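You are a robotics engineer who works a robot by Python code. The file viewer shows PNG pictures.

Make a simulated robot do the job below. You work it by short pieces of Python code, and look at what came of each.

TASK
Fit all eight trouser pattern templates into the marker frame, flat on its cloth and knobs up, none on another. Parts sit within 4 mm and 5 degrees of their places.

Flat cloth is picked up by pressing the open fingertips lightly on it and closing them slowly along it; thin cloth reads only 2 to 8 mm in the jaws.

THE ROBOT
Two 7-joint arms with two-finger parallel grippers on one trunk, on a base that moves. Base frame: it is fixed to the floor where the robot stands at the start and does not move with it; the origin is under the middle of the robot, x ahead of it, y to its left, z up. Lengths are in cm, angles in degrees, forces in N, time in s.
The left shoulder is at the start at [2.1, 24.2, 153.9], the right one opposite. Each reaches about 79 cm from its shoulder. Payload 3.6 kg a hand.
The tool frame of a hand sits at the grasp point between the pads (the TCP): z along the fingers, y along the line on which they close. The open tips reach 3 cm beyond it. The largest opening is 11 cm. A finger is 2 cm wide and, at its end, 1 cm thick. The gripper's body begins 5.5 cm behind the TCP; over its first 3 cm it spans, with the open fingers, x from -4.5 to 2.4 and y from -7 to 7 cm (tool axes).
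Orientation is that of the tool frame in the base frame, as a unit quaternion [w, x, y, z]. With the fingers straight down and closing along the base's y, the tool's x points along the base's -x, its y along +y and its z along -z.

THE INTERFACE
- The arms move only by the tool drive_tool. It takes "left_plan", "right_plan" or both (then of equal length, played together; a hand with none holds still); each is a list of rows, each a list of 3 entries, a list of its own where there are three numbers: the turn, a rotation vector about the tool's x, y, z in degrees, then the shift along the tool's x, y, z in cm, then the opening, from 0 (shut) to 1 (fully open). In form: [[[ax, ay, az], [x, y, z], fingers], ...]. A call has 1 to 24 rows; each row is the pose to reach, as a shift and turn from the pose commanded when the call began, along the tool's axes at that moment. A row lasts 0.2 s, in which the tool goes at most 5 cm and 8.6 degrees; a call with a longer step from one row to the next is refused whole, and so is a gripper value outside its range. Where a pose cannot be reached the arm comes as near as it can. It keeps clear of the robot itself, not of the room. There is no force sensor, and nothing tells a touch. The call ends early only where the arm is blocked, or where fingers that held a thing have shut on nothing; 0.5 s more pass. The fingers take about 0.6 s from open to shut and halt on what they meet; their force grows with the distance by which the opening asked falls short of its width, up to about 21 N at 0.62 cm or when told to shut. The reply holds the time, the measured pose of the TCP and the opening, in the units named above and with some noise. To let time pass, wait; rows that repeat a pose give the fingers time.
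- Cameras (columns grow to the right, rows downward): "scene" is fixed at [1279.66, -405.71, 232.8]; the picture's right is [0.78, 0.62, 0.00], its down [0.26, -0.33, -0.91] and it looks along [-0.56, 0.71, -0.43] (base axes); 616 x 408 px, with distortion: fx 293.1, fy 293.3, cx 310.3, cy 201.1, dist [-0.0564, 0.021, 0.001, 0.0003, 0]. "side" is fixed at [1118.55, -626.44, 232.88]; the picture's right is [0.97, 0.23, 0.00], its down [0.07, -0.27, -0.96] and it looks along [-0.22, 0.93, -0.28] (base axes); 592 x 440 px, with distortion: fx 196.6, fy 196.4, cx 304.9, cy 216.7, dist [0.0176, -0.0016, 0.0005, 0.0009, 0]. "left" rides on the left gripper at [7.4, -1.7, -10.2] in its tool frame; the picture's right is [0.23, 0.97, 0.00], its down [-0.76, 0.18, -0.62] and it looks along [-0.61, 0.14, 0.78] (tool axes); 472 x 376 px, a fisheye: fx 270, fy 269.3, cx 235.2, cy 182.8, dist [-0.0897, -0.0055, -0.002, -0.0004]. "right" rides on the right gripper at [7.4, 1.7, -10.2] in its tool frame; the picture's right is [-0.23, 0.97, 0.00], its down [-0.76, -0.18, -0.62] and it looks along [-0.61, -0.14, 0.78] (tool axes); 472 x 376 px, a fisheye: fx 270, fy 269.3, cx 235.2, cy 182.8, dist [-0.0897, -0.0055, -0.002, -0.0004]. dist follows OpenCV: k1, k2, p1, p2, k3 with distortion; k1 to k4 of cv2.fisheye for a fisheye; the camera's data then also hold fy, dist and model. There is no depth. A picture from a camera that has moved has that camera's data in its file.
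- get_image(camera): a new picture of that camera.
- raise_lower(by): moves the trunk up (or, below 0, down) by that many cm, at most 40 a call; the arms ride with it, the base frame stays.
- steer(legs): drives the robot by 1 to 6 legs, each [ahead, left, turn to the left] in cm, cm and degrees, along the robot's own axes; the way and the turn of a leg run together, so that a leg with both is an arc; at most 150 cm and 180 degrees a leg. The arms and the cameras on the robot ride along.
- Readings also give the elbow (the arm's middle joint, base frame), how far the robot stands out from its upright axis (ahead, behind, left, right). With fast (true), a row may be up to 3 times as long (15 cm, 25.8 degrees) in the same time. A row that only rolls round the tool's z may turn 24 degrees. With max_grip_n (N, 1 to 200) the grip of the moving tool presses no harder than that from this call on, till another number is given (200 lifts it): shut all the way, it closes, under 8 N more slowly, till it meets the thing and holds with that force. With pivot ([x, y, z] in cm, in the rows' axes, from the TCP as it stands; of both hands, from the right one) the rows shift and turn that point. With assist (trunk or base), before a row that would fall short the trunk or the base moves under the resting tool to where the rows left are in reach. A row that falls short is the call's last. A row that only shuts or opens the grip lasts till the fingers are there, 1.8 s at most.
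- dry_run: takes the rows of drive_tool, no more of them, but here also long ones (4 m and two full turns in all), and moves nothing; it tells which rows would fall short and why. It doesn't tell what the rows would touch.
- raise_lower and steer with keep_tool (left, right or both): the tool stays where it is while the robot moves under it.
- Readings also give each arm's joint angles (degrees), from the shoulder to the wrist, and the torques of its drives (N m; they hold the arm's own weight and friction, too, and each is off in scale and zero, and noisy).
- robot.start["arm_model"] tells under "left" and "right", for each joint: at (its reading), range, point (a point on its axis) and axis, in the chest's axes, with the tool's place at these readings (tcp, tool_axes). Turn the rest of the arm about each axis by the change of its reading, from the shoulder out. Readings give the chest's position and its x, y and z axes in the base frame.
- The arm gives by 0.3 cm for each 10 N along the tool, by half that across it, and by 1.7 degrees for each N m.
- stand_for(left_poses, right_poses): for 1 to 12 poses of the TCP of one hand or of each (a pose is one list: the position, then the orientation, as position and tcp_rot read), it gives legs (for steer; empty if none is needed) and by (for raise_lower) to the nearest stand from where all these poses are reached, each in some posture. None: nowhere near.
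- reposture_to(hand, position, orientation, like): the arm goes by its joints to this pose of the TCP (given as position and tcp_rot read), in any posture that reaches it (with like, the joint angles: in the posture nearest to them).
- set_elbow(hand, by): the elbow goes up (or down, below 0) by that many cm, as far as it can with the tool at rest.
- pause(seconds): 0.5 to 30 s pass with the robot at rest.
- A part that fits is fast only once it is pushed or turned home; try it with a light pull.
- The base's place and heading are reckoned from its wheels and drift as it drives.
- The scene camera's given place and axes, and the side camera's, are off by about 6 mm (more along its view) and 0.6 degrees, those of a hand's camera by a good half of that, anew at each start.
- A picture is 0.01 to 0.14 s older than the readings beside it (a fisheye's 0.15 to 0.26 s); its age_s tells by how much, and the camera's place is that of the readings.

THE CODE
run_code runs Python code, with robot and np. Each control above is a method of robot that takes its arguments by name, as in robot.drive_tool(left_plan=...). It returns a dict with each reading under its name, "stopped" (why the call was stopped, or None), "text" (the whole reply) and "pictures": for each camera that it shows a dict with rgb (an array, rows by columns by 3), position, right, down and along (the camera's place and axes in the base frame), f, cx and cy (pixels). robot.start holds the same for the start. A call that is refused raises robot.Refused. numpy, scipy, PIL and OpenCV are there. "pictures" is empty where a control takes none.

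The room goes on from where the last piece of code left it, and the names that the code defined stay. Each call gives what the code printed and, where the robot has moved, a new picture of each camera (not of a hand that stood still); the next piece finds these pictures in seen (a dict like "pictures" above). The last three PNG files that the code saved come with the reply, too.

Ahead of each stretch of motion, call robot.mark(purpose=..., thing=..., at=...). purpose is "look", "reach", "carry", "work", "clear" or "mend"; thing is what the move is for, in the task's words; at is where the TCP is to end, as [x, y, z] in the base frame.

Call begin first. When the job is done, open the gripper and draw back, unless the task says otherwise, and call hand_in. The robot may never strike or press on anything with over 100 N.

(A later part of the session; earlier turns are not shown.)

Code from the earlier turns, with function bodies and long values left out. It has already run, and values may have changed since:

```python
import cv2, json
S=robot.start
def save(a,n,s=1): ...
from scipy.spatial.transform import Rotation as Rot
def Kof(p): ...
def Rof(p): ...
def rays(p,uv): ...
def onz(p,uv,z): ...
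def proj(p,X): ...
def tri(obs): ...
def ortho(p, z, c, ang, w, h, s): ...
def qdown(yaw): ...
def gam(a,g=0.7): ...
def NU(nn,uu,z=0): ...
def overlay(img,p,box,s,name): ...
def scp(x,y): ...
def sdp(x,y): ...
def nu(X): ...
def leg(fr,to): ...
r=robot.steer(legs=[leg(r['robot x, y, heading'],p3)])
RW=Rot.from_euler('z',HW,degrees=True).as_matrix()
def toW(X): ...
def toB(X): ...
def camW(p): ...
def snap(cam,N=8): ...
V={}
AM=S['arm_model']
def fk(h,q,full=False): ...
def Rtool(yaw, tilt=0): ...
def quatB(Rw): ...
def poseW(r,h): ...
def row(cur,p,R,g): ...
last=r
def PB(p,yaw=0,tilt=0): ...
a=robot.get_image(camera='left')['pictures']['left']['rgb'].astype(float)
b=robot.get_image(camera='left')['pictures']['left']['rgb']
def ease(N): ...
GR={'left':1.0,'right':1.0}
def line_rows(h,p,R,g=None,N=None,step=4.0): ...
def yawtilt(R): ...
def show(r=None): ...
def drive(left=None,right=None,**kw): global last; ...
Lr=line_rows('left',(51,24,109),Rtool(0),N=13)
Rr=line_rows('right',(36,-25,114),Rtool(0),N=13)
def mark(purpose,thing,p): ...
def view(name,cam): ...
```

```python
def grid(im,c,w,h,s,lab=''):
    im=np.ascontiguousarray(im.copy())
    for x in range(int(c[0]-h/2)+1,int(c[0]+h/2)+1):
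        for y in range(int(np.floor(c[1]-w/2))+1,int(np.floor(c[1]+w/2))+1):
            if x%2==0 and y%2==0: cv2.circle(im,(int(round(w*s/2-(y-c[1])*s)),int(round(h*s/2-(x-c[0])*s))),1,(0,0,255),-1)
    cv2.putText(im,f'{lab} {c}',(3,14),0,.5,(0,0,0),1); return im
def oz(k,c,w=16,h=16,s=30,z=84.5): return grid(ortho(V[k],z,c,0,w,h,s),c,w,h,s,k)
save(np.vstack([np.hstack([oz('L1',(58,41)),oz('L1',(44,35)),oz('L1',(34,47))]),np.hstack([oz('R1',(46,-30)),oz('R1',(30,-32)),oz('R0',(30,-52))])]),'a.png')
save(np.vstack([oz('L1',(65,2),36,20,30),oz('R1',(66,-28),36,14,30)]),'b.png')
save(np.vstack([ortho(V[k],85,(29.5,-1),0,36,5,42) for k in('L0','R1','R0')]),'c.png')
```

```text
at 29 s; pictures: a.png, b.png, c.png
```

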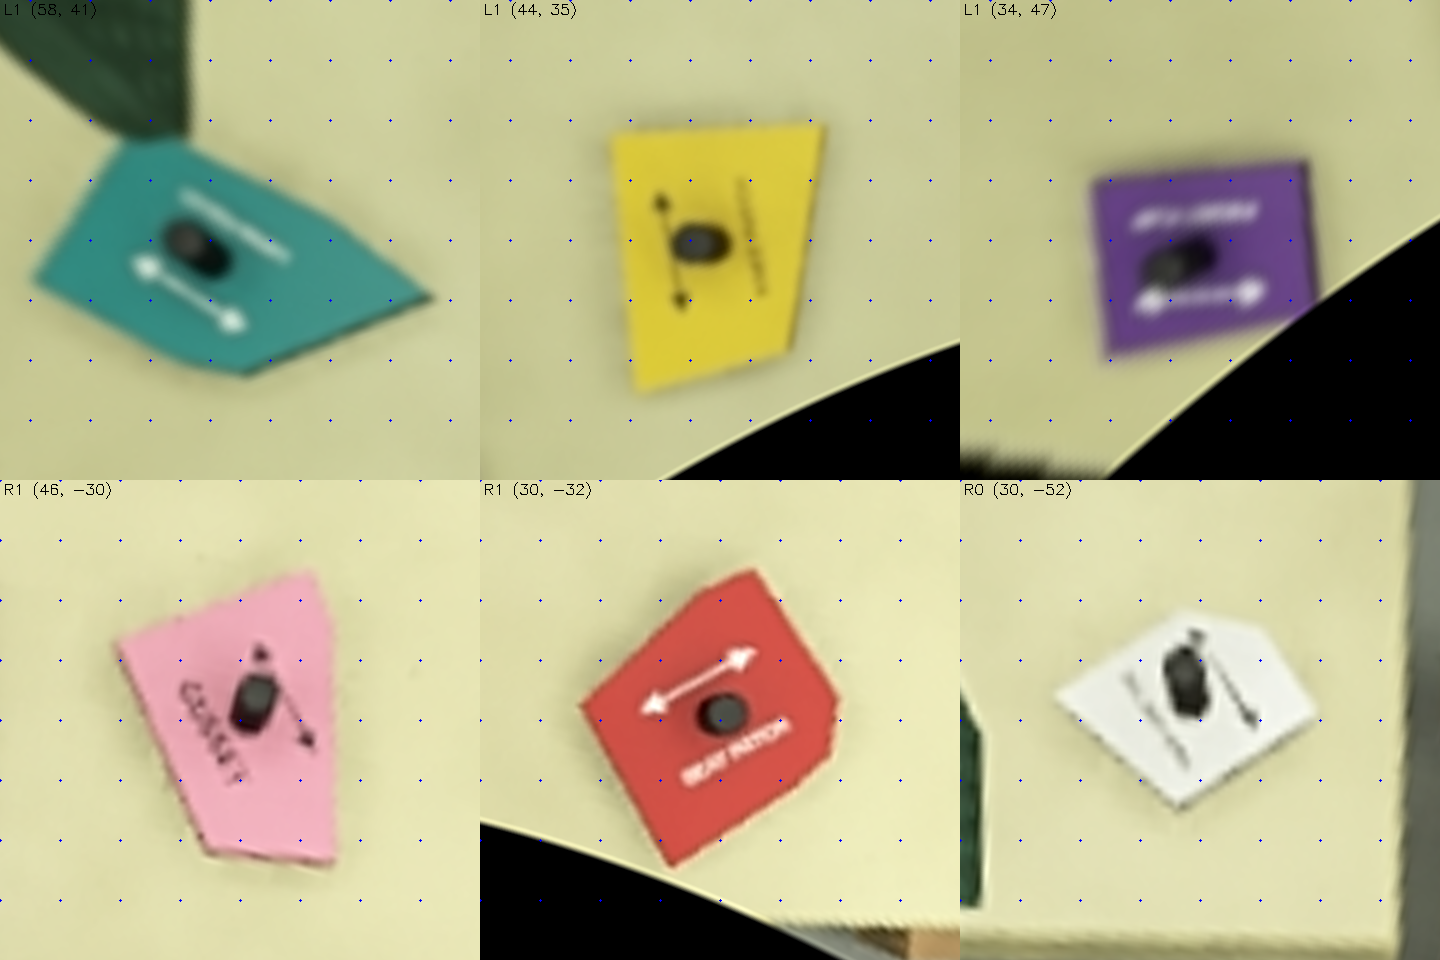

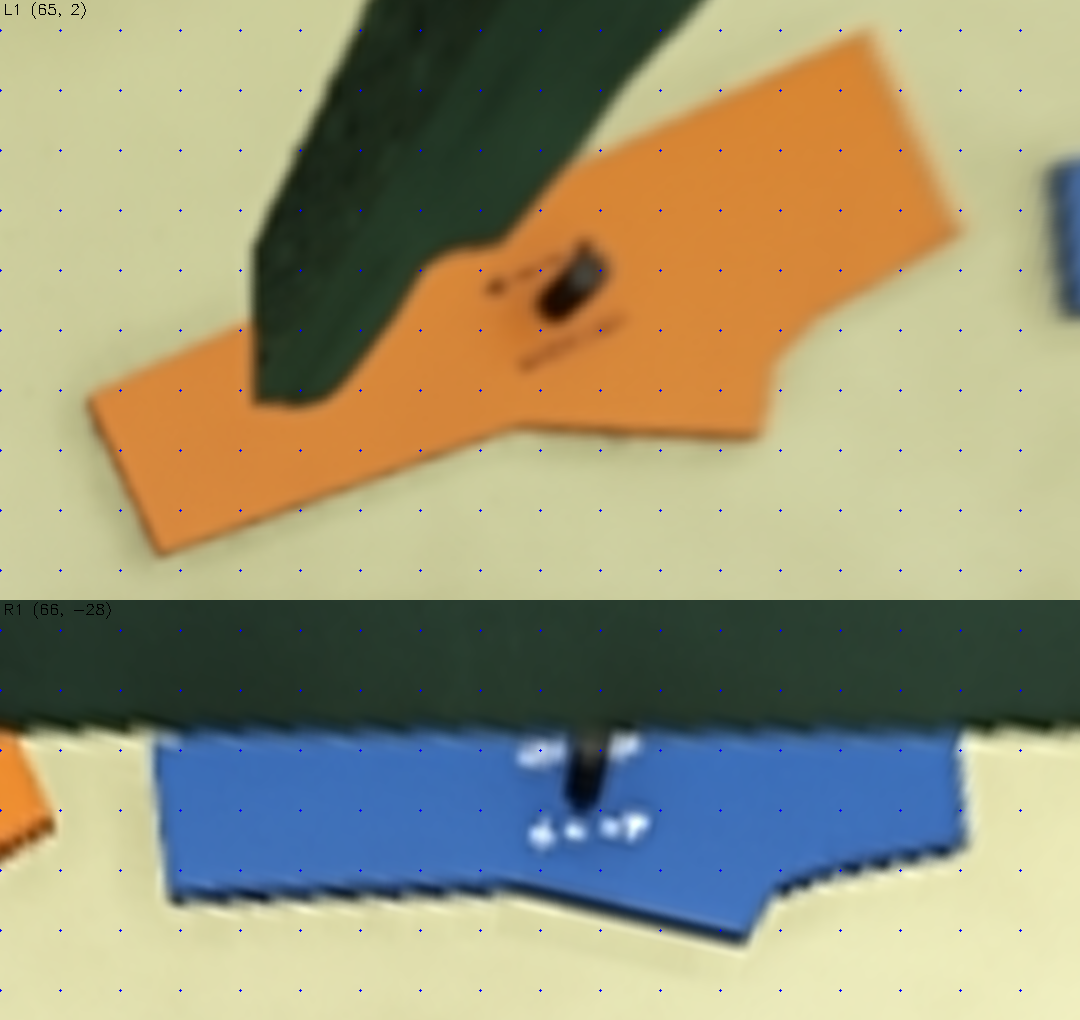

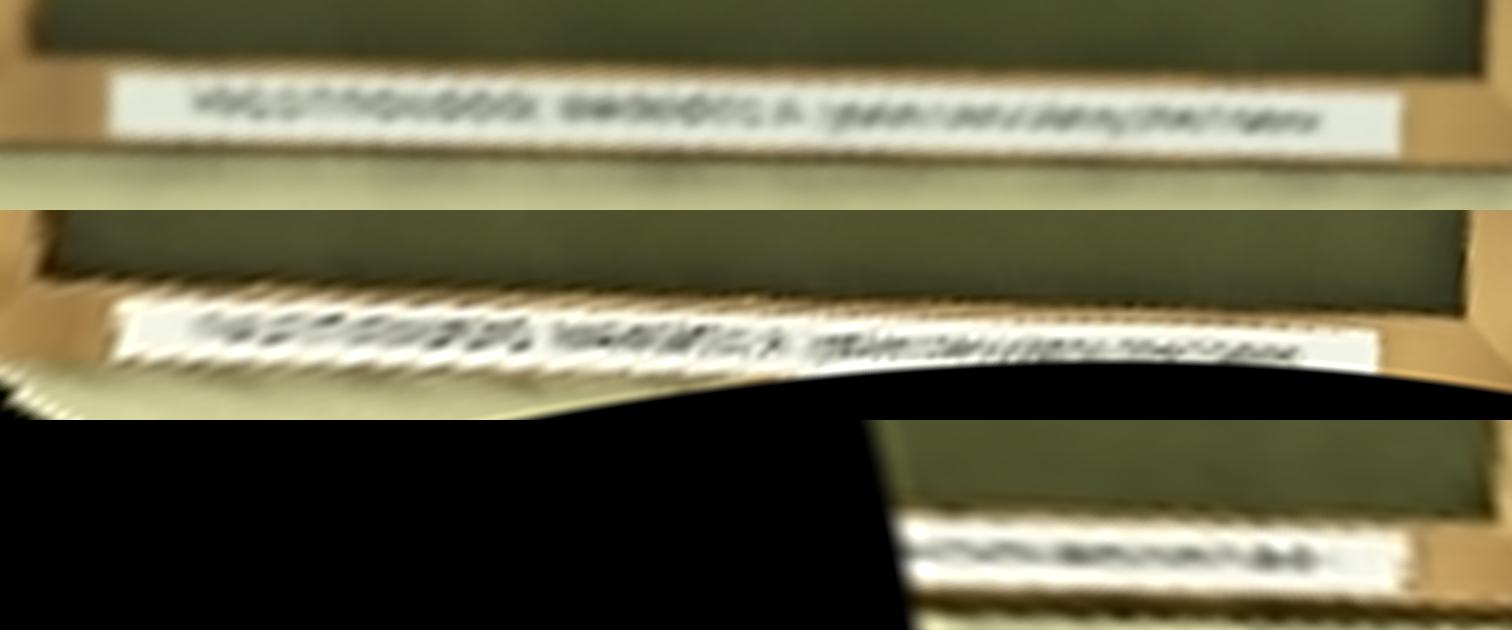

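```python
def px2w(pts,c,o,w=16,h=16,s=30):
    p=np.array(pts,float)-o; return np.c_[c[0]+(h*s/2-p[:,1])/s,c[1]+(w*s/2-p[:,0])/s]
raw={
'teal':([(33,280),(175,358),(247,374),(428,296),(330,215),(143,116)],[(135,259),(245,327)],(213,261),((58,41),(0,0))),
'yellow':([(610,134),(635,392),(789,349),(823,123)],[(660,193),(682,311)],(708,244),((44,35),(480,0))),
'purple':([(1091,180),(1105,360),(1314,314),(1300,159)],[(1133,302),(1268,292)],(1195,257),((34,47),(960,0))),
'pink':([(117,640),(209,848),(335,860),(333,622),(315,569)],[(256,660),(313,748)],(250,713),((46,-30),(0,480))),
'red':([(581,706),(670,867),(795,786),(831,756),(839,698),(754,569),(700,593)],[(641,712),(756,652)],(718,713),((30,-32),(480,480))),
'white':([(1055,695),(1181,806),(1319,712),(1262,628),(1185,609)],[(1193,632),(1258,728)],(1190,698),((30,-52),(960,480))),
'orange':([(90,399),(162,553),(517,423),(760,434),(777,360),(815,320),(962,232),(869,30)],[(90,399),(869,30)],(557,303),((65,2),(0,0),36,20)),
'blue':([(169,893),(510,880),(745,932),(772,888),(830,870),(967,842),(954,665),(156,735)],[(528,836),(650,825)],(583,795),((66,-28),(0,600),36,14)),
}
COL={'teal':(50,140,130),'yellow':(220,200,60),'purple':(105,65,135),'pink':(240,172,190),'red':(212,80,70),'white':(240,240,235),'orange':(215,135,55),'blue':(62,112,188)}
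def R2(a): a=np.radians(a); return np.array([[np.cos(a),-np.sin(a)],[np.sin(a),np.cos(a)]])
PC={}
im=np.full((1000,1500,3),90,np.uint8)
pos={'teal':(200,150),'yellow':(500,150),'purple':(750,150),'pink':(1000,150),'red':(1300,150),'white':(1300,450),'orange':(500,450),'blue':(500,800)}
for k,(v,ar,kn,a) in raw.items():
    v=px2w(v,*a);ar=px2w(ar,*a);kn=px2w([kn],*a)[0]
    d=ar[1]-ar[0]; th=np.degrees(np.arctan2(d[1],d[0]))
    loc=(v-kn)@R2(th)
    PC[k]=dict(loc=loc,pose=np.array([*kn,th]))
    e=np.roll(loc,-1,0)-loc
    print(k,PC[k]['pose'],'area',round(cv2.contourArea(loc.astype(np.float32)),1),[(round(float(np.hypot(*x)),1),int(round(np.degrees(np.arctan2(x[1],x[0]))))) for x in e])
    q=(loc*[25,-25]+pos[k]).astype(np.int32); cv2.fillPoly(im,[q],COL[k]); cv2.circle(im,pos[k],15,(0,0,0),-1)
    for i,x in enumerate(q): cv2.putText(im,str(i),tuple(x),0,.6,(255,255,255),1)
save(im,'a.png')
save(np.vstack([oz(k,(41,-1),44,28,22,85) for k in('L0','R1')]),'b.png')
```

```text
teal [  57.3    41.9  -121.72] area 60.6 [(5.4, 3), (2.5, 19), (6.6, 55), (4.2, 172), (7.1, -176), (6.6, -92)]
yellow [  43.87   35.4  -169.44] area 49.2 [(8.6, -5), (5.3, 95), (7.6, 161), (7.1, -98)]
purple [ 33.43  47.17 -85.76] area 39.4 [(6.0, -90), (7.1, 8), (5.2, 91), (7.0, -178)]
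pink [  46.23  -30.33 -147.07] area 49.1 [(7.6, -9), (4.2, 52), (7.9, 148), (1.9, 166), (7.0, -103)]
red [ 30.23 -31.93 -62.45] area 49.3 [(6.1, -89), (5.0, 5), (1.6, 12), (2.0, 55), (5.1, 96), (2.0, 176), (5.5, -164)]
white [  30.73  -51.67 -145.9 ] area 31.9 [(5.6, 15), (5.6, 90), (3.4, -180), (2.6, -138), (5.2, -91)]
orange [ 64.9    1.43 -64.65] area 214.0 [(5.7, -90), (12.6, -5), (8.1, -28), (2.5, 52), (1.8, 21), (5.7, 6), (7.4, 89), (28.7, -180)]
blue [ 66.5  -29.43 -84.85] area 166.9 [(11.4, -3), (8.0, -18), (1.7, 53), (2.0, 12), (4.7, 6), (5.9, 89), (26.7, 180), (5.3, -90)]
at 29 s; pictures: a.png, b.png
```

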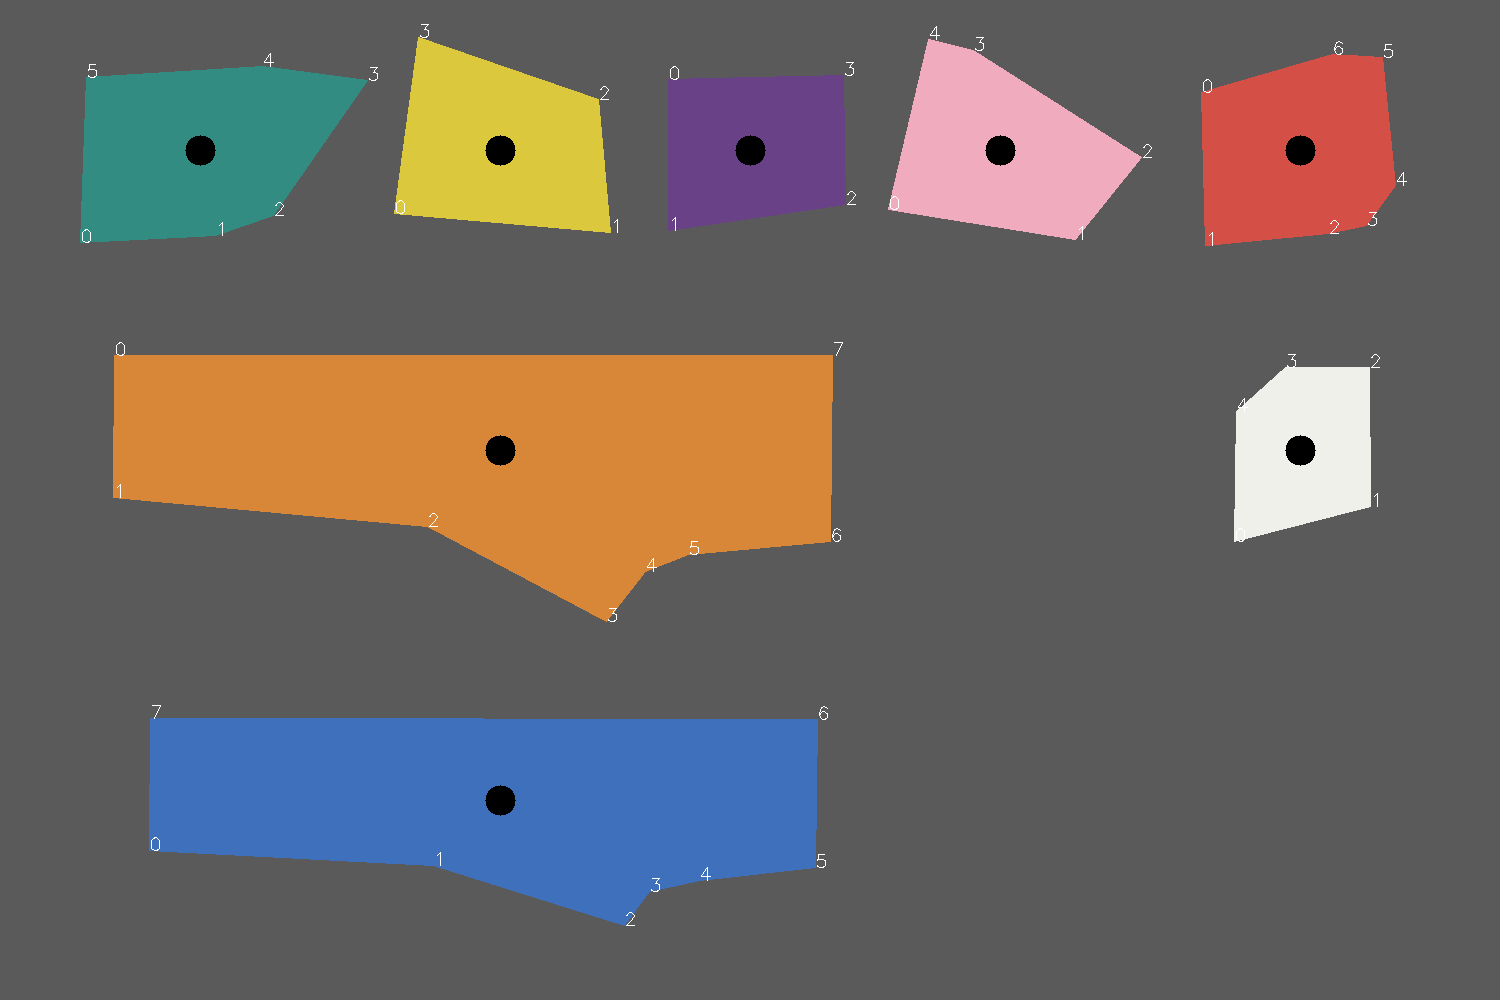

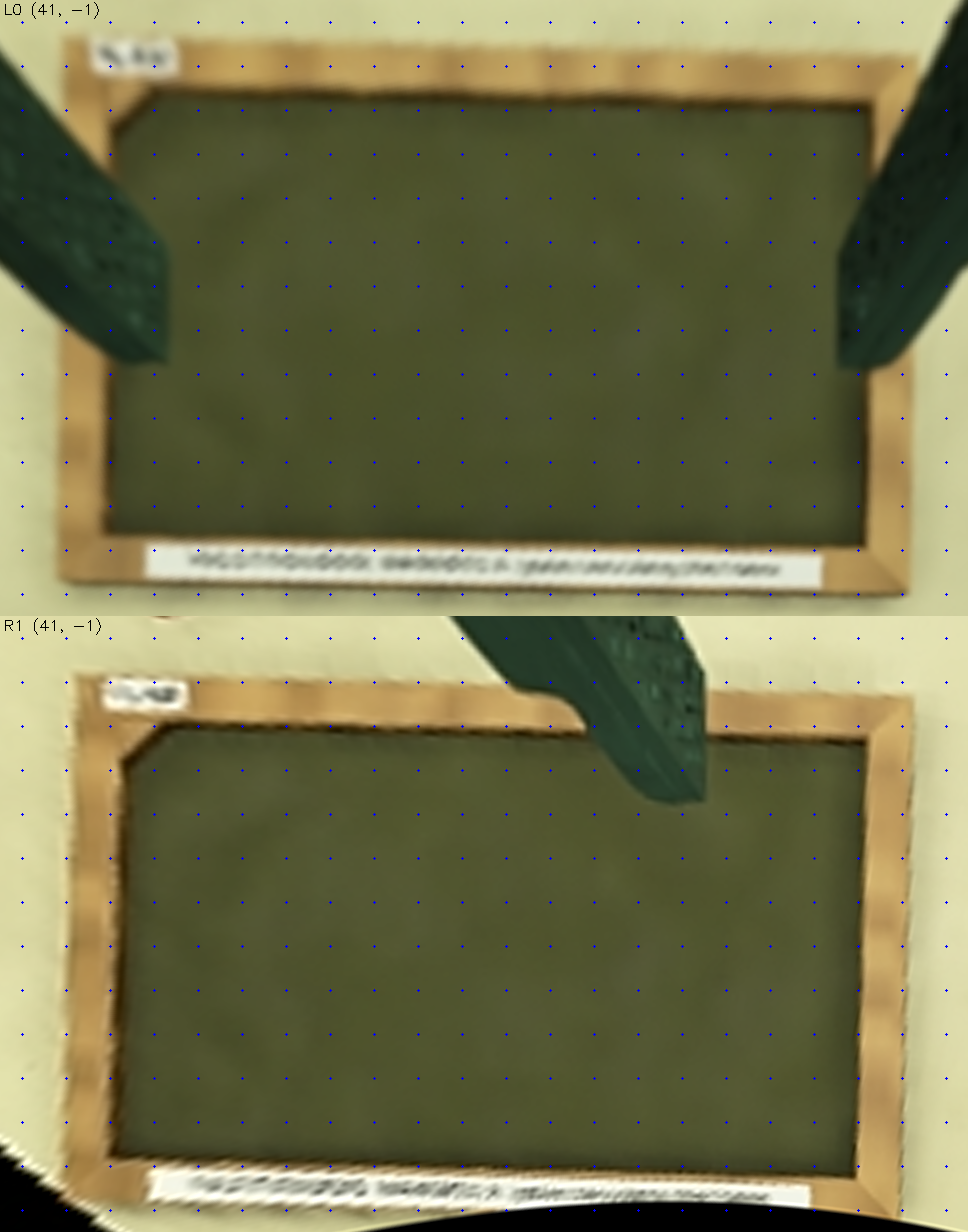

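```python
import re,time
t0=time.time()
for X in (54,58,62,66,70,74,78):
    d=robot.dry_run(left_plan=[row(poseW(last,'left'),(X,24,88),Rtool(0),1)]); print(X,d['text'][40:230],round(time.time()-t0,1))
Lp=[PB((64.9,1.4,88)),PB((64.9,1.4,95)),PB((57.3,41.9,88)),PB((33.4,47.2,88)),PB((33.2,-16,88)),PB((39.3,-14.6,88)),PB((39.3,-14.6,94))]
Rp=[PB((66.5,-29.4,88)),PB((66.5,-29.4,95)),PB((30.7,-51.7,88)),PB((30.2,-31.9,88)),PB((30.2,-31.9,95)),PB((47.3,12.2,88)),PB((33.8,2,88)),PB((33.8,2,94))]
print(robot.stand_for(left_poses=Lp,right_poses=Rp)['text'],time.time()-t0)
```

```text
54 : the arm is stretched; short by 12.7 cm and 0.0 degrees; the last pose is in reach with the trunk moved by -25.0 cm; with assist the robot looks for a place from which the rows are in reach 0.3
58 : the arm is stretched; short by 14.9 cm and 0.0 degrees; the last pose is in reach with the trunk moved by -30.0 cm; with assist the robot looks for a place from which the rows are in reach 0.5
62 : the arm is stretched; short by 17.3 cm and 0.0 degrees; the last pose is in reach with the trunk moved by -35.0 cm; with assist the robot looks for a place from which the rows are in reach 0.8
66 : the arm is stretched; short by 19.8 cm and 0.0 degrees; the last pose is in reach with the trunk moved by -45.0 cm; with assist the robot looks for a place from which the rows are in reach 1.1
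70 : the arm is stretched; short by 22.6 cm and 0.0 degrees; the last pose is in reach with the trunk moved by -55.0 cm; with assist the robot looks for a place from which the rows are in reach 1.4
74 : the arm is stretched; short by 25.7 cm and 0.0 degrees; the last pose is in reach with the trunk moved by -55.0 cm; with assist the robot looks for a place from which the rows are in reach 1.8
78 : the arm is stretched; short by 28.8 cm and 0.0 degrees; no clear posture reaches the last pose from here; it does with the base 20.0 cm ahead and 0.0 to the left and the trunk moved by -30 2.3
legs: None
by: None 2.6328125
at 29 s; pictures: scene, side
```

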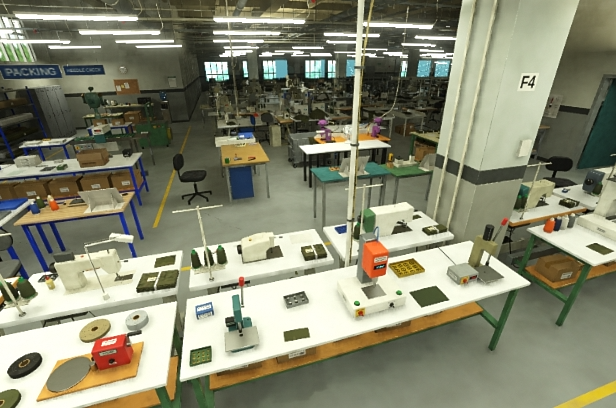

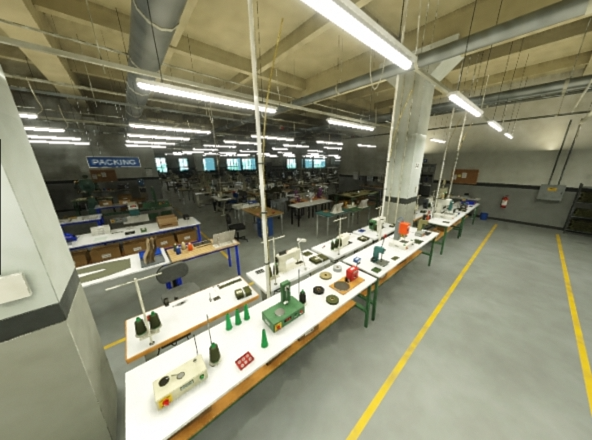

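```python
def code(t):
    if t.startswith('every'): return 'O'
    c='s' if 'stretched' in t else 'b' if 'body' in t else 'j' if 'joint' in t else 'x'
    if 'posture' in t and 'no clear' not in t and 'trunk moved' not in t: c=c.upper()
    return c
msgs={}
t0=time.time()
for dz in (20,28,36):
    print('dz',dz,'Y=',list(range(8,-21,-4)))
    for X in (56,50,44,38,32,26):
        s=''
        for Y in range(8,-21,-4):
            cur=poseW(last,'left')
            t=robot.dry_run(left_plan=[row(cur,(44,20,88+dz),Rtool(0),.3),row(cur,(X,Y,88+dz),Rtool(0),.3)])['text']; s+=code(t)+' '; msgs[code(t)]=t
        print(X,s)
print(time.time()-t0)
for k,v in msgs.items(): print(k,v)
```

```text
dz 20 Y= [8, 4, 0, -4, -8, -12, -16, -20]
56 s s s s s s s s 
50 O O O j j j j j 
44 O O O O O j j j 
38 O O O O O O j j 
32 O O O O O O O x 
26 O O O O O O x x 
dz 28 Y= [8, 4, 0, -4, -8, -12, -16, -20]
56 O O s s s j j j 
50 O O O O O j j j 
44 O O O O O O j j 
38 O O O O O O O x 
32 O O O O O O O x 
26 O O O O O O b x 
dz 36 Y= [8, 4, 0, -4, -8, -12, -16, -20]
56 O O O j j j j j 
50 O O O O O j j j 
44 O O O O O O j j 
38 O O O O O O x x 
32 O O O O O O x x 
26 O b b O O O x x 
43.88753342628479
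s left hand would fall short: row 2 (row 2: the arm is stretched; short by 6.6 cm and 0.0 degrees; the last pose is in reach with the trunk moved by -30.0 cm; with assist the robot looks for a place from which the rows are in reach)
O every row is in reach
j left hand would fall short: row 2 (row 2: joint 2 at its end (1 is at the shoulder); short by 4.5 cm and 0.0 degrees; no clear posture reaches the last pose from here; it does with the base 0.0 cm ahead and -10.0 to the left; it does with the tool turned by [24.0, -18.0, 0.0] degrees about the base axes; with assist the robot looks for a place from which the rows are in reach)
x left hand would fall short: row 2 (row 2: the arm would meet the other arm; short by 8.0 cm and 0.0 degrees; the last pose is in reach with the trunk moved by -15.0 cm; with assist the robot looks for a place from which the rows are in reach)
b left hand would fall short: row 2 (row 2: the arm would meet the robot's body; short by 0.7 cm and 0.0 degrees; the last pose is in reach with the trunk moved by 5.0 cm; with assist the robot looks for a place from which the rows are in reach)
at 29 s; pictures: scene, side
```

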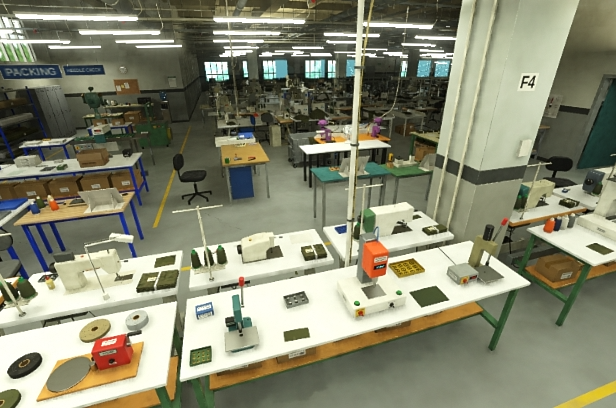

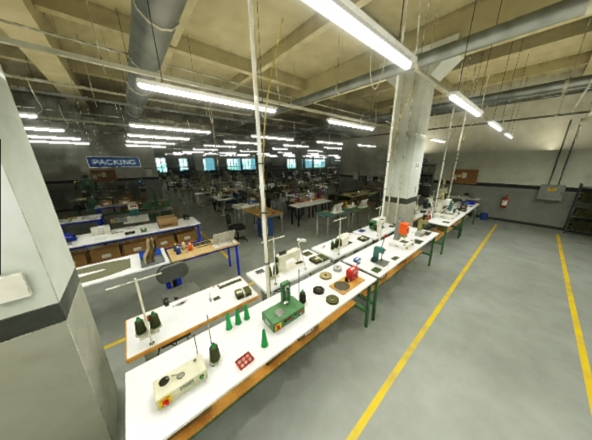

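```python
def simseq(bx,by,dz,verbose=True):
    off=np.array([-bx,-by,dz]); cl,cr=poseW(last,'left'),poseW(last,'right')
    jobs={'right':[('white',(30.7,-51.7),0,(47.3,12.2),55,0),('blue',(66.5,-29.4),0,(33.8,2),173.5,8),('red',(30.2,-31.9),70,(40.5,11),41,0),('pink',(46.2,-30.3),0,(39.3,-5),61,0)],
          'left':[('orange',(64.9,1.4),-5,(46.6,-6.3),-32,16),('purple',(33.4,47.2),70,(33.2,-16),-117,0),('teal',(57.3,41.9),45,(39.3,-14.6),-102,0),('yellow',(43.9,35.4),30,(41.5,2.8),-72,0)]}
    for h in jobs:
        o='left' if h=='right' else 'right'; cur=poseW(last,h); co=poseW(last,o)
        seq=[('up',cur[0]+[0,0,dz-14]-off,0,0)]
        for nm,a,ya,b,yb,t in jobs[h]:
            seq+=[(nm+' pre',(*a,93),ya,t),(nm+' pick',(*a,88),ya,t),(nm+' mid',((a[0]+b[0])/2+3,(a[1]+b[1])/2,93),(ya+yb)/2,t),(nm+' hov',(*b,93),yb,t),(nm+' put',(*b,88),yb,t)]
        rows=[row(cur,np.array(p)+off,Rtool(y,t),.3) for _,p,y,t in seq]
        park=[row(co,(35,45 if o=='left' else -45,95+dz),Rtool(0),.3)]*len(rows)
        try: t=robot.dry_run(**{h+'_plan':rows,o+'_plan':park})['text']
        except robot.Refused as e:
            t=''
            for sub in ([0]+list(range(1,11)),[0]+list(range(11,21))):
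                tt=robot.dry_run(**{h+'_plan':[rows[i] for i in sub],o+'_plan':park[:len(sub)]})['text']
                t+='\n   '+re.sub(r'row (\d+)',lambda m:seq[sub[int(m.group(1))-1]][0],tt)
        print(bx,by,dz,h,t)
simseq(6,0,31)
simseq(6,0,28)
```

```text
6 0 31 right right hand would fall short: row 1, 2, 5, 6, 16 (row 1: joint 5, 6 at its end (1 is at the shoulder); short by 3.4 cm and 0.0 degrees; another posture of the arm reaches the last pose; with assist the robot looks for a place from which the rows are in reach)
6 0 31 left 
   left hand would fall short: purple hov, 11 (purple hov: the arm would meet the other arm; short by 7.0 cm and 21.0 degrees; the last pose is in reach with the trunk moved by -10.0 cm; with assist the robot looks for a place from which the rows are in reach)
   left hand would fall short: teal hov, 6 (teal hov: the arm would meet the other arm; short by 3.1 cm and 7.0 degrees; another posture of the arm reaches the last pose; with assist the robot looks for a place from which the rows are in reach)
6 0 28 right right hand would fall short: row 1, 5, 6, 15 (row 1: joint 5, 6 at its end (1 is at the shoulder); short by 0.4 cm and 0.0 degrees; another posture of the arm reaches the last pose; with assist the robot looks for a place from which the rows are in reach)
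6 0 28 left 
   every row is in reach
   every row is in reach
at 29 s; pictures: scene, side
```

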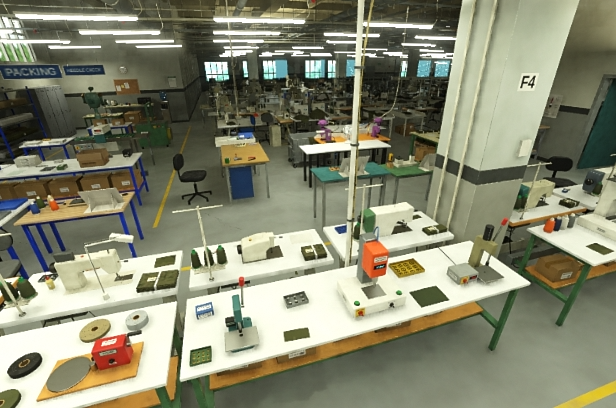

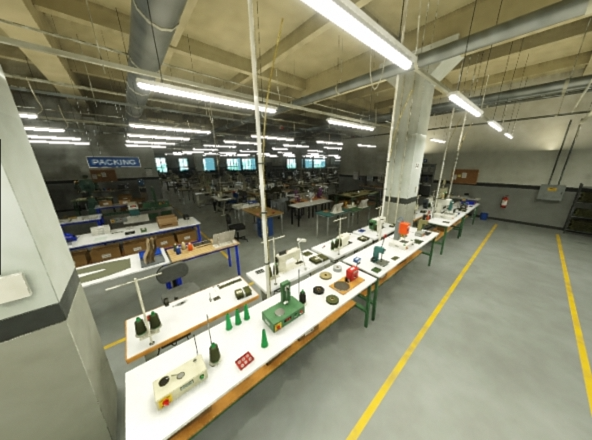

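```python
def swivel(h,pts):
    s,e,w=pts[1],pts[3],pts[5]; a=(w-s)/np.linalg.norm(w-s)
    d=np.array([0,0,-1.]); d=d-a*(d@a); d/=np.linalg.norm(d); o=np.cross(a,d)*(1 if h=='left' else -1)
    return np.degrees(np.arctan2((e-s)@o,(e-s)@d))
def ik(h,p,R,sw,q0):
    q=np.array(q0,float)
    for it in range(60):
        pos,Rt,pts,ax=fk(h,q,True); s0=swivel(h,pts)
        e=np.r_[p-pos,30*Rot.from_matrix(R@Rt.T).as_rotvec(),0.3*(sw-s0)]
        if np.linalg.norm(e)<0.02: return q
        J=np.zeros((7,7))
        for i in range(7):
            J[:3,i]=np.cross(ax[i],pos-pts[i]); J[3:6,i]=30*ax[i]
            if i<5:
                p2=pts.copy(); p2[i:]+=1e-4*np.cross(ax[i],pts[i:]-pts[i]); J[6,i]=0.3*(swivel(h,p2)-s0)/1e-4
        dq=np.degrees(np.linalg.solve(J.T@J+0.5*np.eye(7),J.T@e)); q+=dq*min(1,25/np.abs(dq).max())
    return None
def margin(h,q): r=np.array(AM[h]['range']); return np.minimum(q-r[:,0],r[:,1]-q)
ch=np.array([6.3,-.5,153.9-29])
for nm,p,y,t in [('white pre',(30.7,-51.7,97),0,0),('white hov',(47.3,12.2,91),55,0),('white put',(47.3,12.2,88),55,0),('blue',(66.5,-29.4,88),0,10),('blue put',(33.8,2,91),173,10),('red',(30.2,-31.9,92),70,0),('red hov',(40.5,11,91),41,0),('now',(42,-24.8,100),0,0)]:
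    for sw in (30,50,70,90):
        q=ik('right',np.array(p)-ch,Rtool(y,t),sw,[40,30,-50,80,150,120,60])
        q2=ik('right',np.array(p)-ch,Rtool(y,t),sw,[40,30,-50,80,70,-120,-20])
        print(nm,sw,None if q is None else np.round(q),None if q2 is None else np.round(q2))
```

```text
white pre 30 None None
white pre 50 [-18.  47.  36. 117. 169. 156. 111.] [ -18.   47.   36.  117.  122. -156.   65.]
white pre 70 [-35.  60.  38. 117. 204. 125. 143.] [ -35.   60.   38.  117.  111. -125.   51.]
white pre 90 [-64.  72.  53. 117. 226. 100. 161.] [ -64.   72.   53.  117.  108. -100.   43.]
white hov 30 [ 49. -21. -55.  56. 166. 124. 139.] [  49.  -21.  -55.   56.   73. -124.   46.]
white hov 50 [ 57. -17. -70.  56. 189. 115. 152.] [  57.  -17.  -70.   56.   86. -115.   49.]
white hov 70 [ 66. -15. -85.  56. 213. 104. 163.] [  66.  -15.  -85.   56.   98. -104.   48.]
white hov 90 [  76.  -15. -101.   56.  235.   91.  171.] [  76.  -15. -101.   56.  109.  -91.   46.]
white put 30 [ 47. -21. -56.  51. 169. 117. 142.] [  47.  -21.  -56.   52.   67. -117.   41.]
white put 50 [ 55. -18. -72.  51. 192. 109. 154.] [  55.  -17.  -72.   52.   82. -109.   44.]
white put 70 [ 64. -16. -87.  51. 214.  99. 163.] [ 64. -16. -87.  52.  94. -99.  44.]
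white put 90 [  72.  -17. -103.   51.  236.   88.  171.] [  72.  -17. -103.   51.  107.  -88.   42.]
blue 30 [ 53.  14. -25.  42. 178.  97. 156.] [ 53.  14. -25.  42.  57. -97.  35.]
blue 50 [ 57.  20. -45.  42. 197.  91. 165.] [ 57.  20. -45.  42.  72. -91.  39.]
blue 70 [ 64.  23. -66.  42. 218.  84. 172.] [ 64.  23. -66.  42.  86. -84.  41.]
blue 90 [ 71.  25. -88.  42. 238.  75. 178.] [ 71.  25. -88.  42. 100. -75.  40.]
blue put 30 [ 32.   2. -59. 103. 117. 196. -24.] [  32.    2.  -59.  103.  117. -164.  -24.]
blue put 50 [ 46.   8. -73. 103. 189. 134.  43.] [  46.    8.  -73.  103.  108. -134.  -38.]
blue put 70 [ 61.  10. -89. 103. 215. 111.  63.] [  61.   10.  -89.  103.  107. -111.  -45.]
blue put 90 [  76.    9. -104.  103.  236.   90.   77.] [  76.    9. -104.  103.  109.  -90.  -50.]
red 30 None None
red 50 [-12.  43.  -2. 138. 165. 148.  84.] [ -12.   43.   -2.  138.  105. -148.   25.]
red 70 [ -8.  61. -14. 138. 193. 121. 116.] [  -8.   61.  -14.  138.   96. -121.   19.]
red 90 [ 17.  76. -46. 138. 210.  98. 138.] [ 17.  76. -46. 138.  90. -98.  18.]
red hov 30 [ 40. -14. -61.  78. 157. 139. 154.] [  40.  -14.  -61.   78.   83. -139.   80.]
red hov 50 [ 52. -10. -75.  78. 184. 125. 174.] [  52.  -10.  -75.   78.   92. -125.   81.]
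red hov 70 [ 64.  -8. -89.  78. 209. 109. 190.] [  64.   -8.  -89.   78.   99. -109.   79.]
red hov 90 [  76.   -9. -103.   78.  231.   92.  202.] [  76.   -9. -103.   78.  106.  -92.   76.]
now 30 None None
now 50 [ 35.  40. -32. 122. 146. 185. 138.] [  35.   40.  -32.  122.  145. -175.  137.]
now 70 [ 52.  53. -56. 122. 205. 130. 193.] [  52.   53.  -56.  122.  119. -130.  107.]
now 90 [ 80.  58. -90. 122. 229. 104. 212.] [  80.   58.  -90.  122.  113. -104.   97.]
at 29 s; pictures: none, as the robot has not moved
```

```python
def r3(x,y): return (471-((x+.5)/3-.5),375-((y+.5)/3-.5))
print('box corner',tri([(V['R0'],r3(995,808)),(V['R1'],r3(1288,580))]))
print('table corner',tri([(V['R0'],r3(670,793)),(V['R1'],r3(1273,953))]))
cl=poseW(last,'left'); print(robot.dry_run(left_plan=[row(cl,cl[0]+[0,0,29],cl[1],1)])['text'])
mark('reach','trouser pattern templates',(42,-25,114))
last=robot.steer(legs=[[6.0,0,0]]); show()
view('L2','left');view('R2','right')
save(np.vstack([ortho(V[k],84.5,(52,0),0,130,60,11) for k in('L2','R2')]),'c.png')
```

```text
box corner (array([ 30.1 , -69.85,  90.13]), [array([50. , 78.7]), array([-30.7, -57.9])])
table corner (array([ 22.65, -58.43,  83.47]), [array([ 0.3, -0.7]), array([-0.2,  0.6])])
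every row is in reach
t 30.6 stopped None chest [  6.69  -0.4  153.79] [ 1.   -0.01 -0.01] travel [-65.3, 11.1] out [56.6, 30.3, 40.6, 31.2] base [ 6.69 -0.53] 142.9
left [ 56.96  24.32 108.95] [ 0.18  0.07 -0.22] w 10.98 q [39.3, 19.8, -37.8, 60.9, 69.5, -104.5, 53.1] elbow [ 29.08  32.51 132.25]
right [ 42.17 -24.75 113.69] [ 0.07  0.07 -0.22] w 10.98 q [6.6, -0.3, 0.3, 108.8, 114.4, 153.7, 114.1] elbow [ 14.63 -24.22 123.38]
at 31 s; pictures: scene, right, left, side, c.png
```

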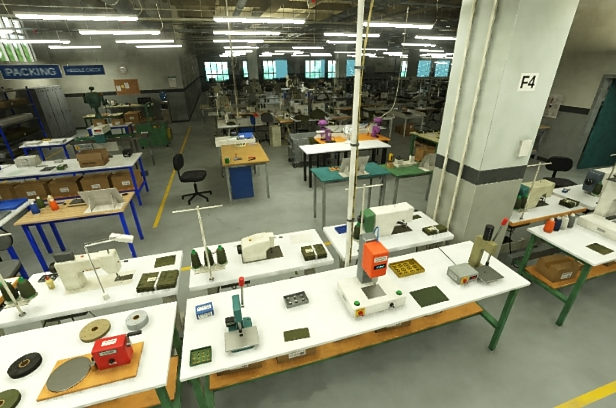

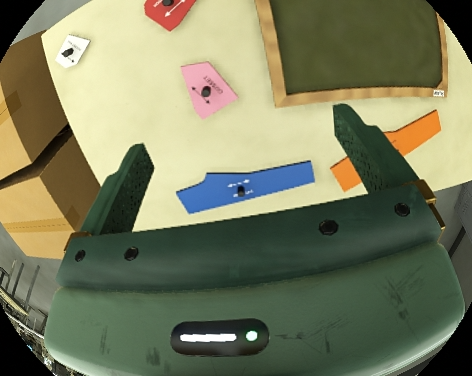

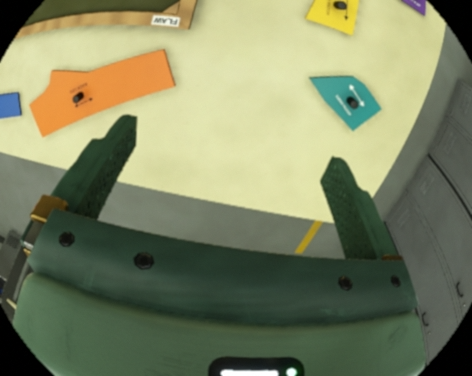

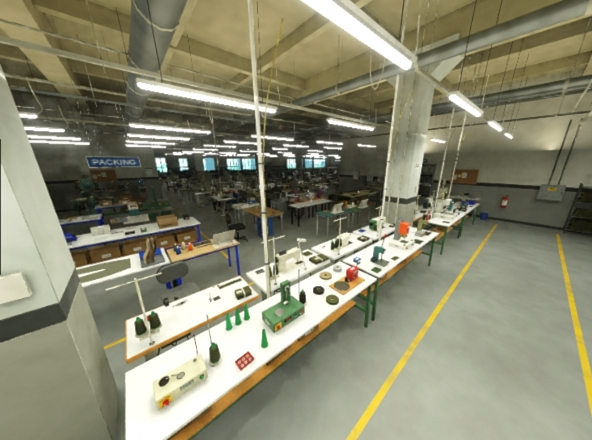

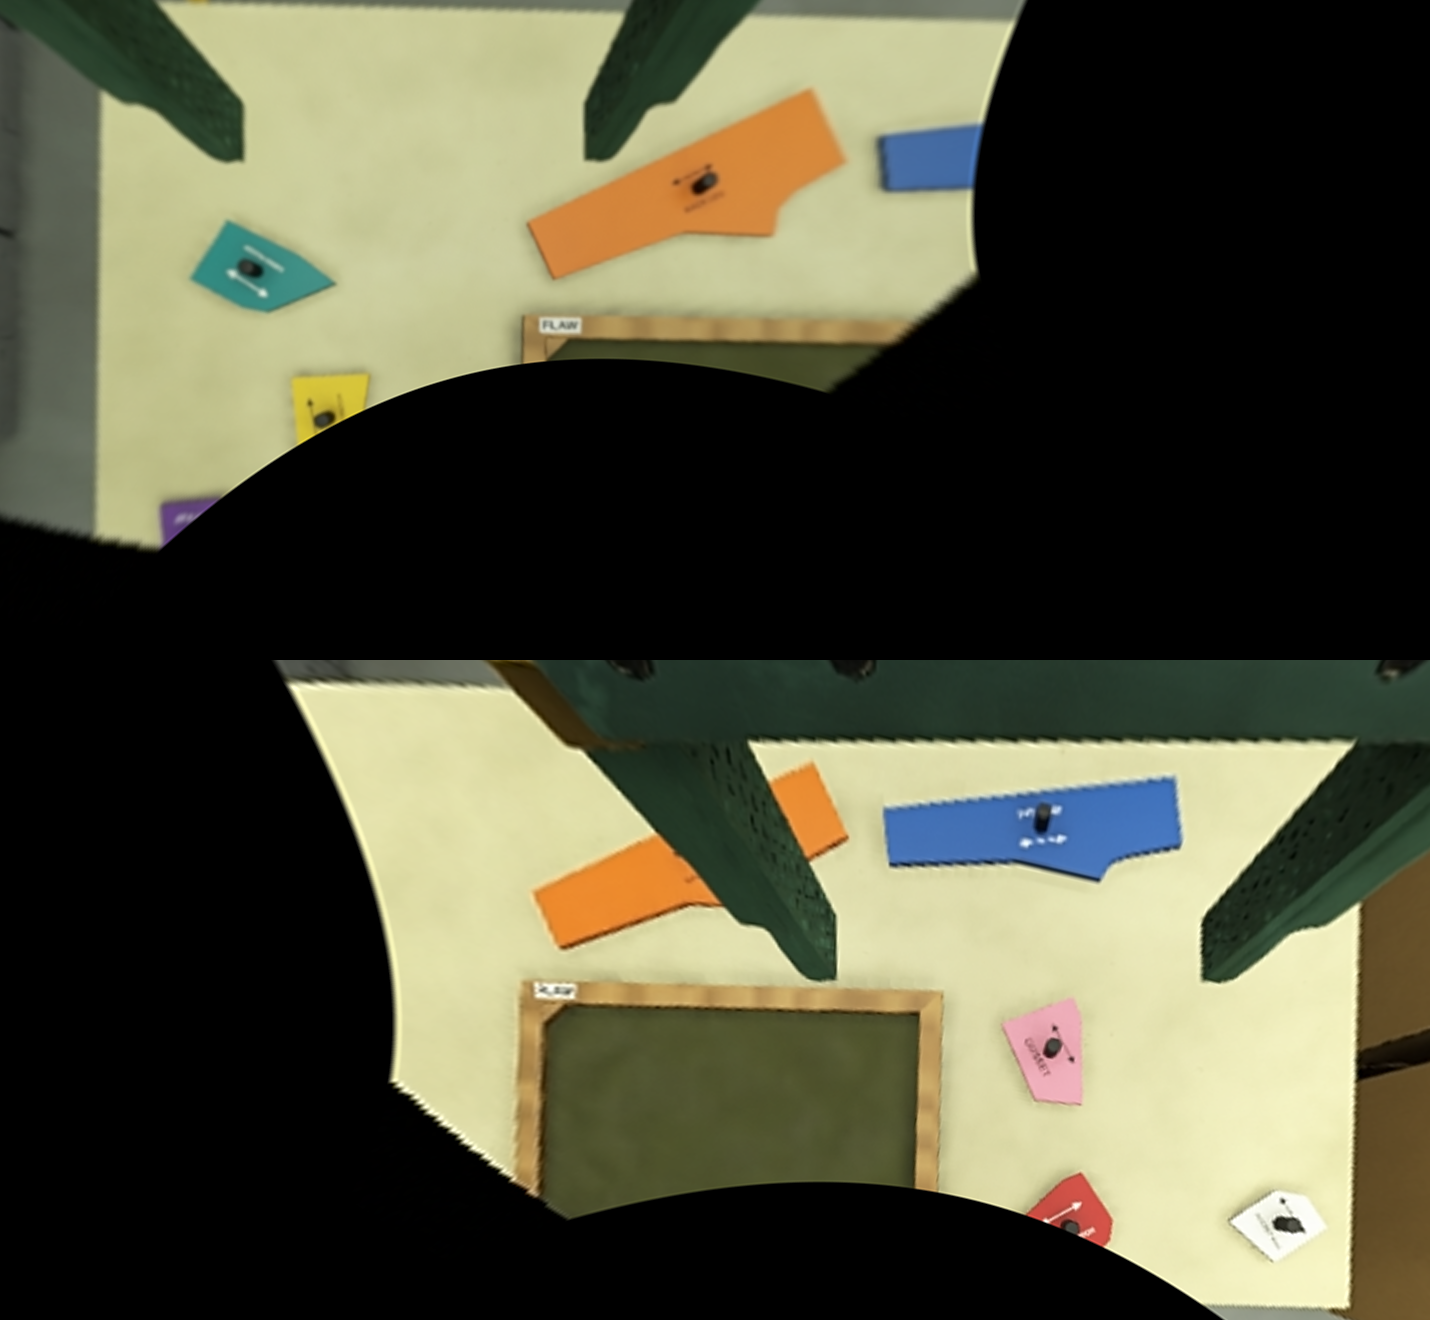

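```python
mark('reach','white template (pocket bag)',(30.7,-51.7,97))
pb=PB((30.7,-51.7,126),0)
last=robot.reposture_to(hand='right',position=pb[:3],orientation=pb[3:],like=[-35,60,38,117,111,-125,51]); show()
view('R3','right')
save(ortho(V['R3'],84.5,(45,-40),0,100,70,11),'c.png')
```

```text
t 36.1 stopped None chest [  6.23  -0.48 153.97] [ 1.   -0.01 -0.  ] travel [-65.3, 11.1] out [56.3, 30.3, 40.6, 59.5] base [ 6.68 -0.53] 142.9
left [ 56.63  24.17 108.96] [ 0.18  0.18 -0.18] w 10.98 q [39.3, 19.8, -37.8, 60.8, 69.4, -104.3, 53.0] elbow [ 29.3   32.27 132.37]
right [ 30.83 -51.76 125.9 ] [-0.18 -0.07  0.22] w 10.98 q [-36.7, 61.8, 37.9, 116.8, 110.5, -120.8, 49.3] elbow [  1.91 -53.05 141.99]
at 36 s; pictures: scene, right, side, c.png
```

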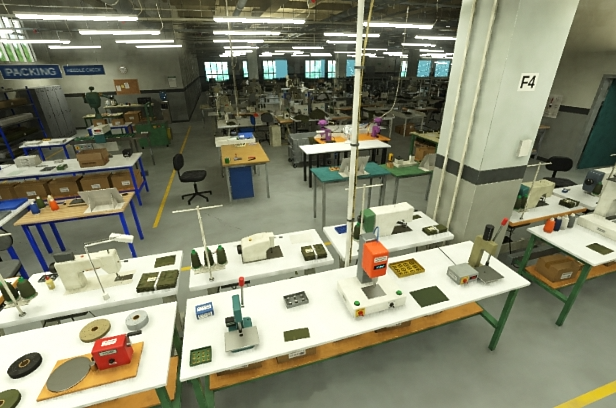

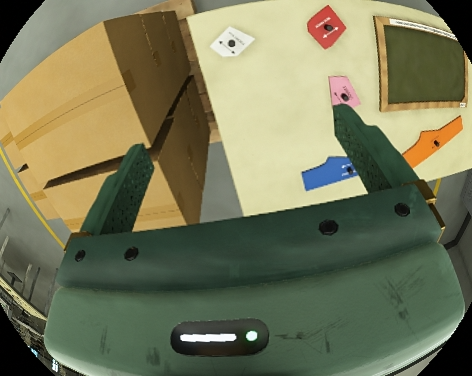

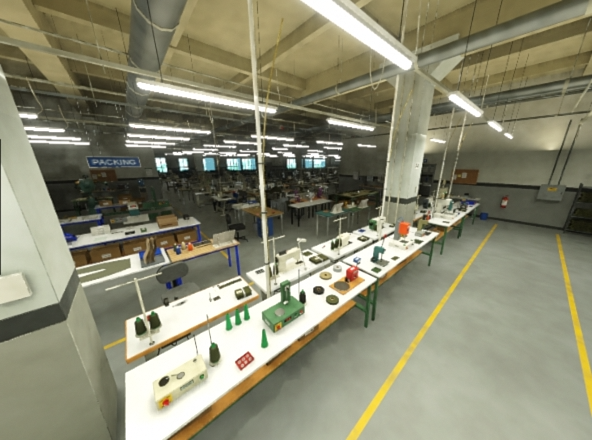

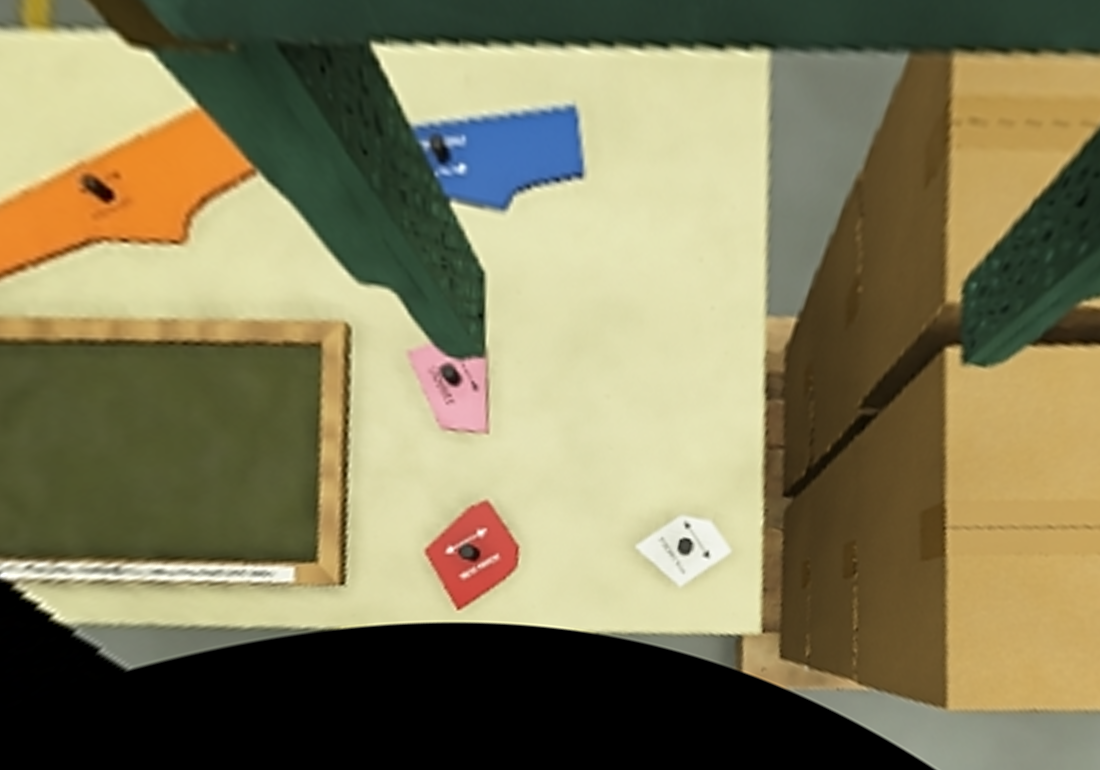

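```python
last=robot.raise_lower(by=-29,keep_tool='left'); show()
view('R4','right');view('L4','left')
save(V['R4']['rgb'][::-1,::-1],'b.png',3)
sc=np.mean([robot.get_image(camera='scene')['pictures']['scene']['rgb'].astype(float) for i in range(6)],0)
save(gam(sc)[85:145,65:145],'a.png',10)
```

```text
t 40.9 stopped None chest [  9.71  -0.42 124.96] [ 1.   -0.01 -0.1 ] travel [-36.3, 40.1] out [55.8, 30.3, 50.2, 59.7] base [ 6.68 -0.53] 142.9
left [ 56.63  24.16 108.98] [ 0.18  0.29 -0.15] w 10.98 q [74.6, 39.9, -52.8, 94.8, 136.4, -149.9, 108.6] elbow [ 36.37  41.75 117.06]
right [ 30.65 -51.69  96.92] [ 0.18 -0.04  0.11] w 10.98 q [-54.3, 63.1, 53.4, 121.9, 108.8, -108.4, 43.6] elbow [  1.74 -53.31 117.26]
at 41 s; pictures: scene, right, side, b.png, a.png
```

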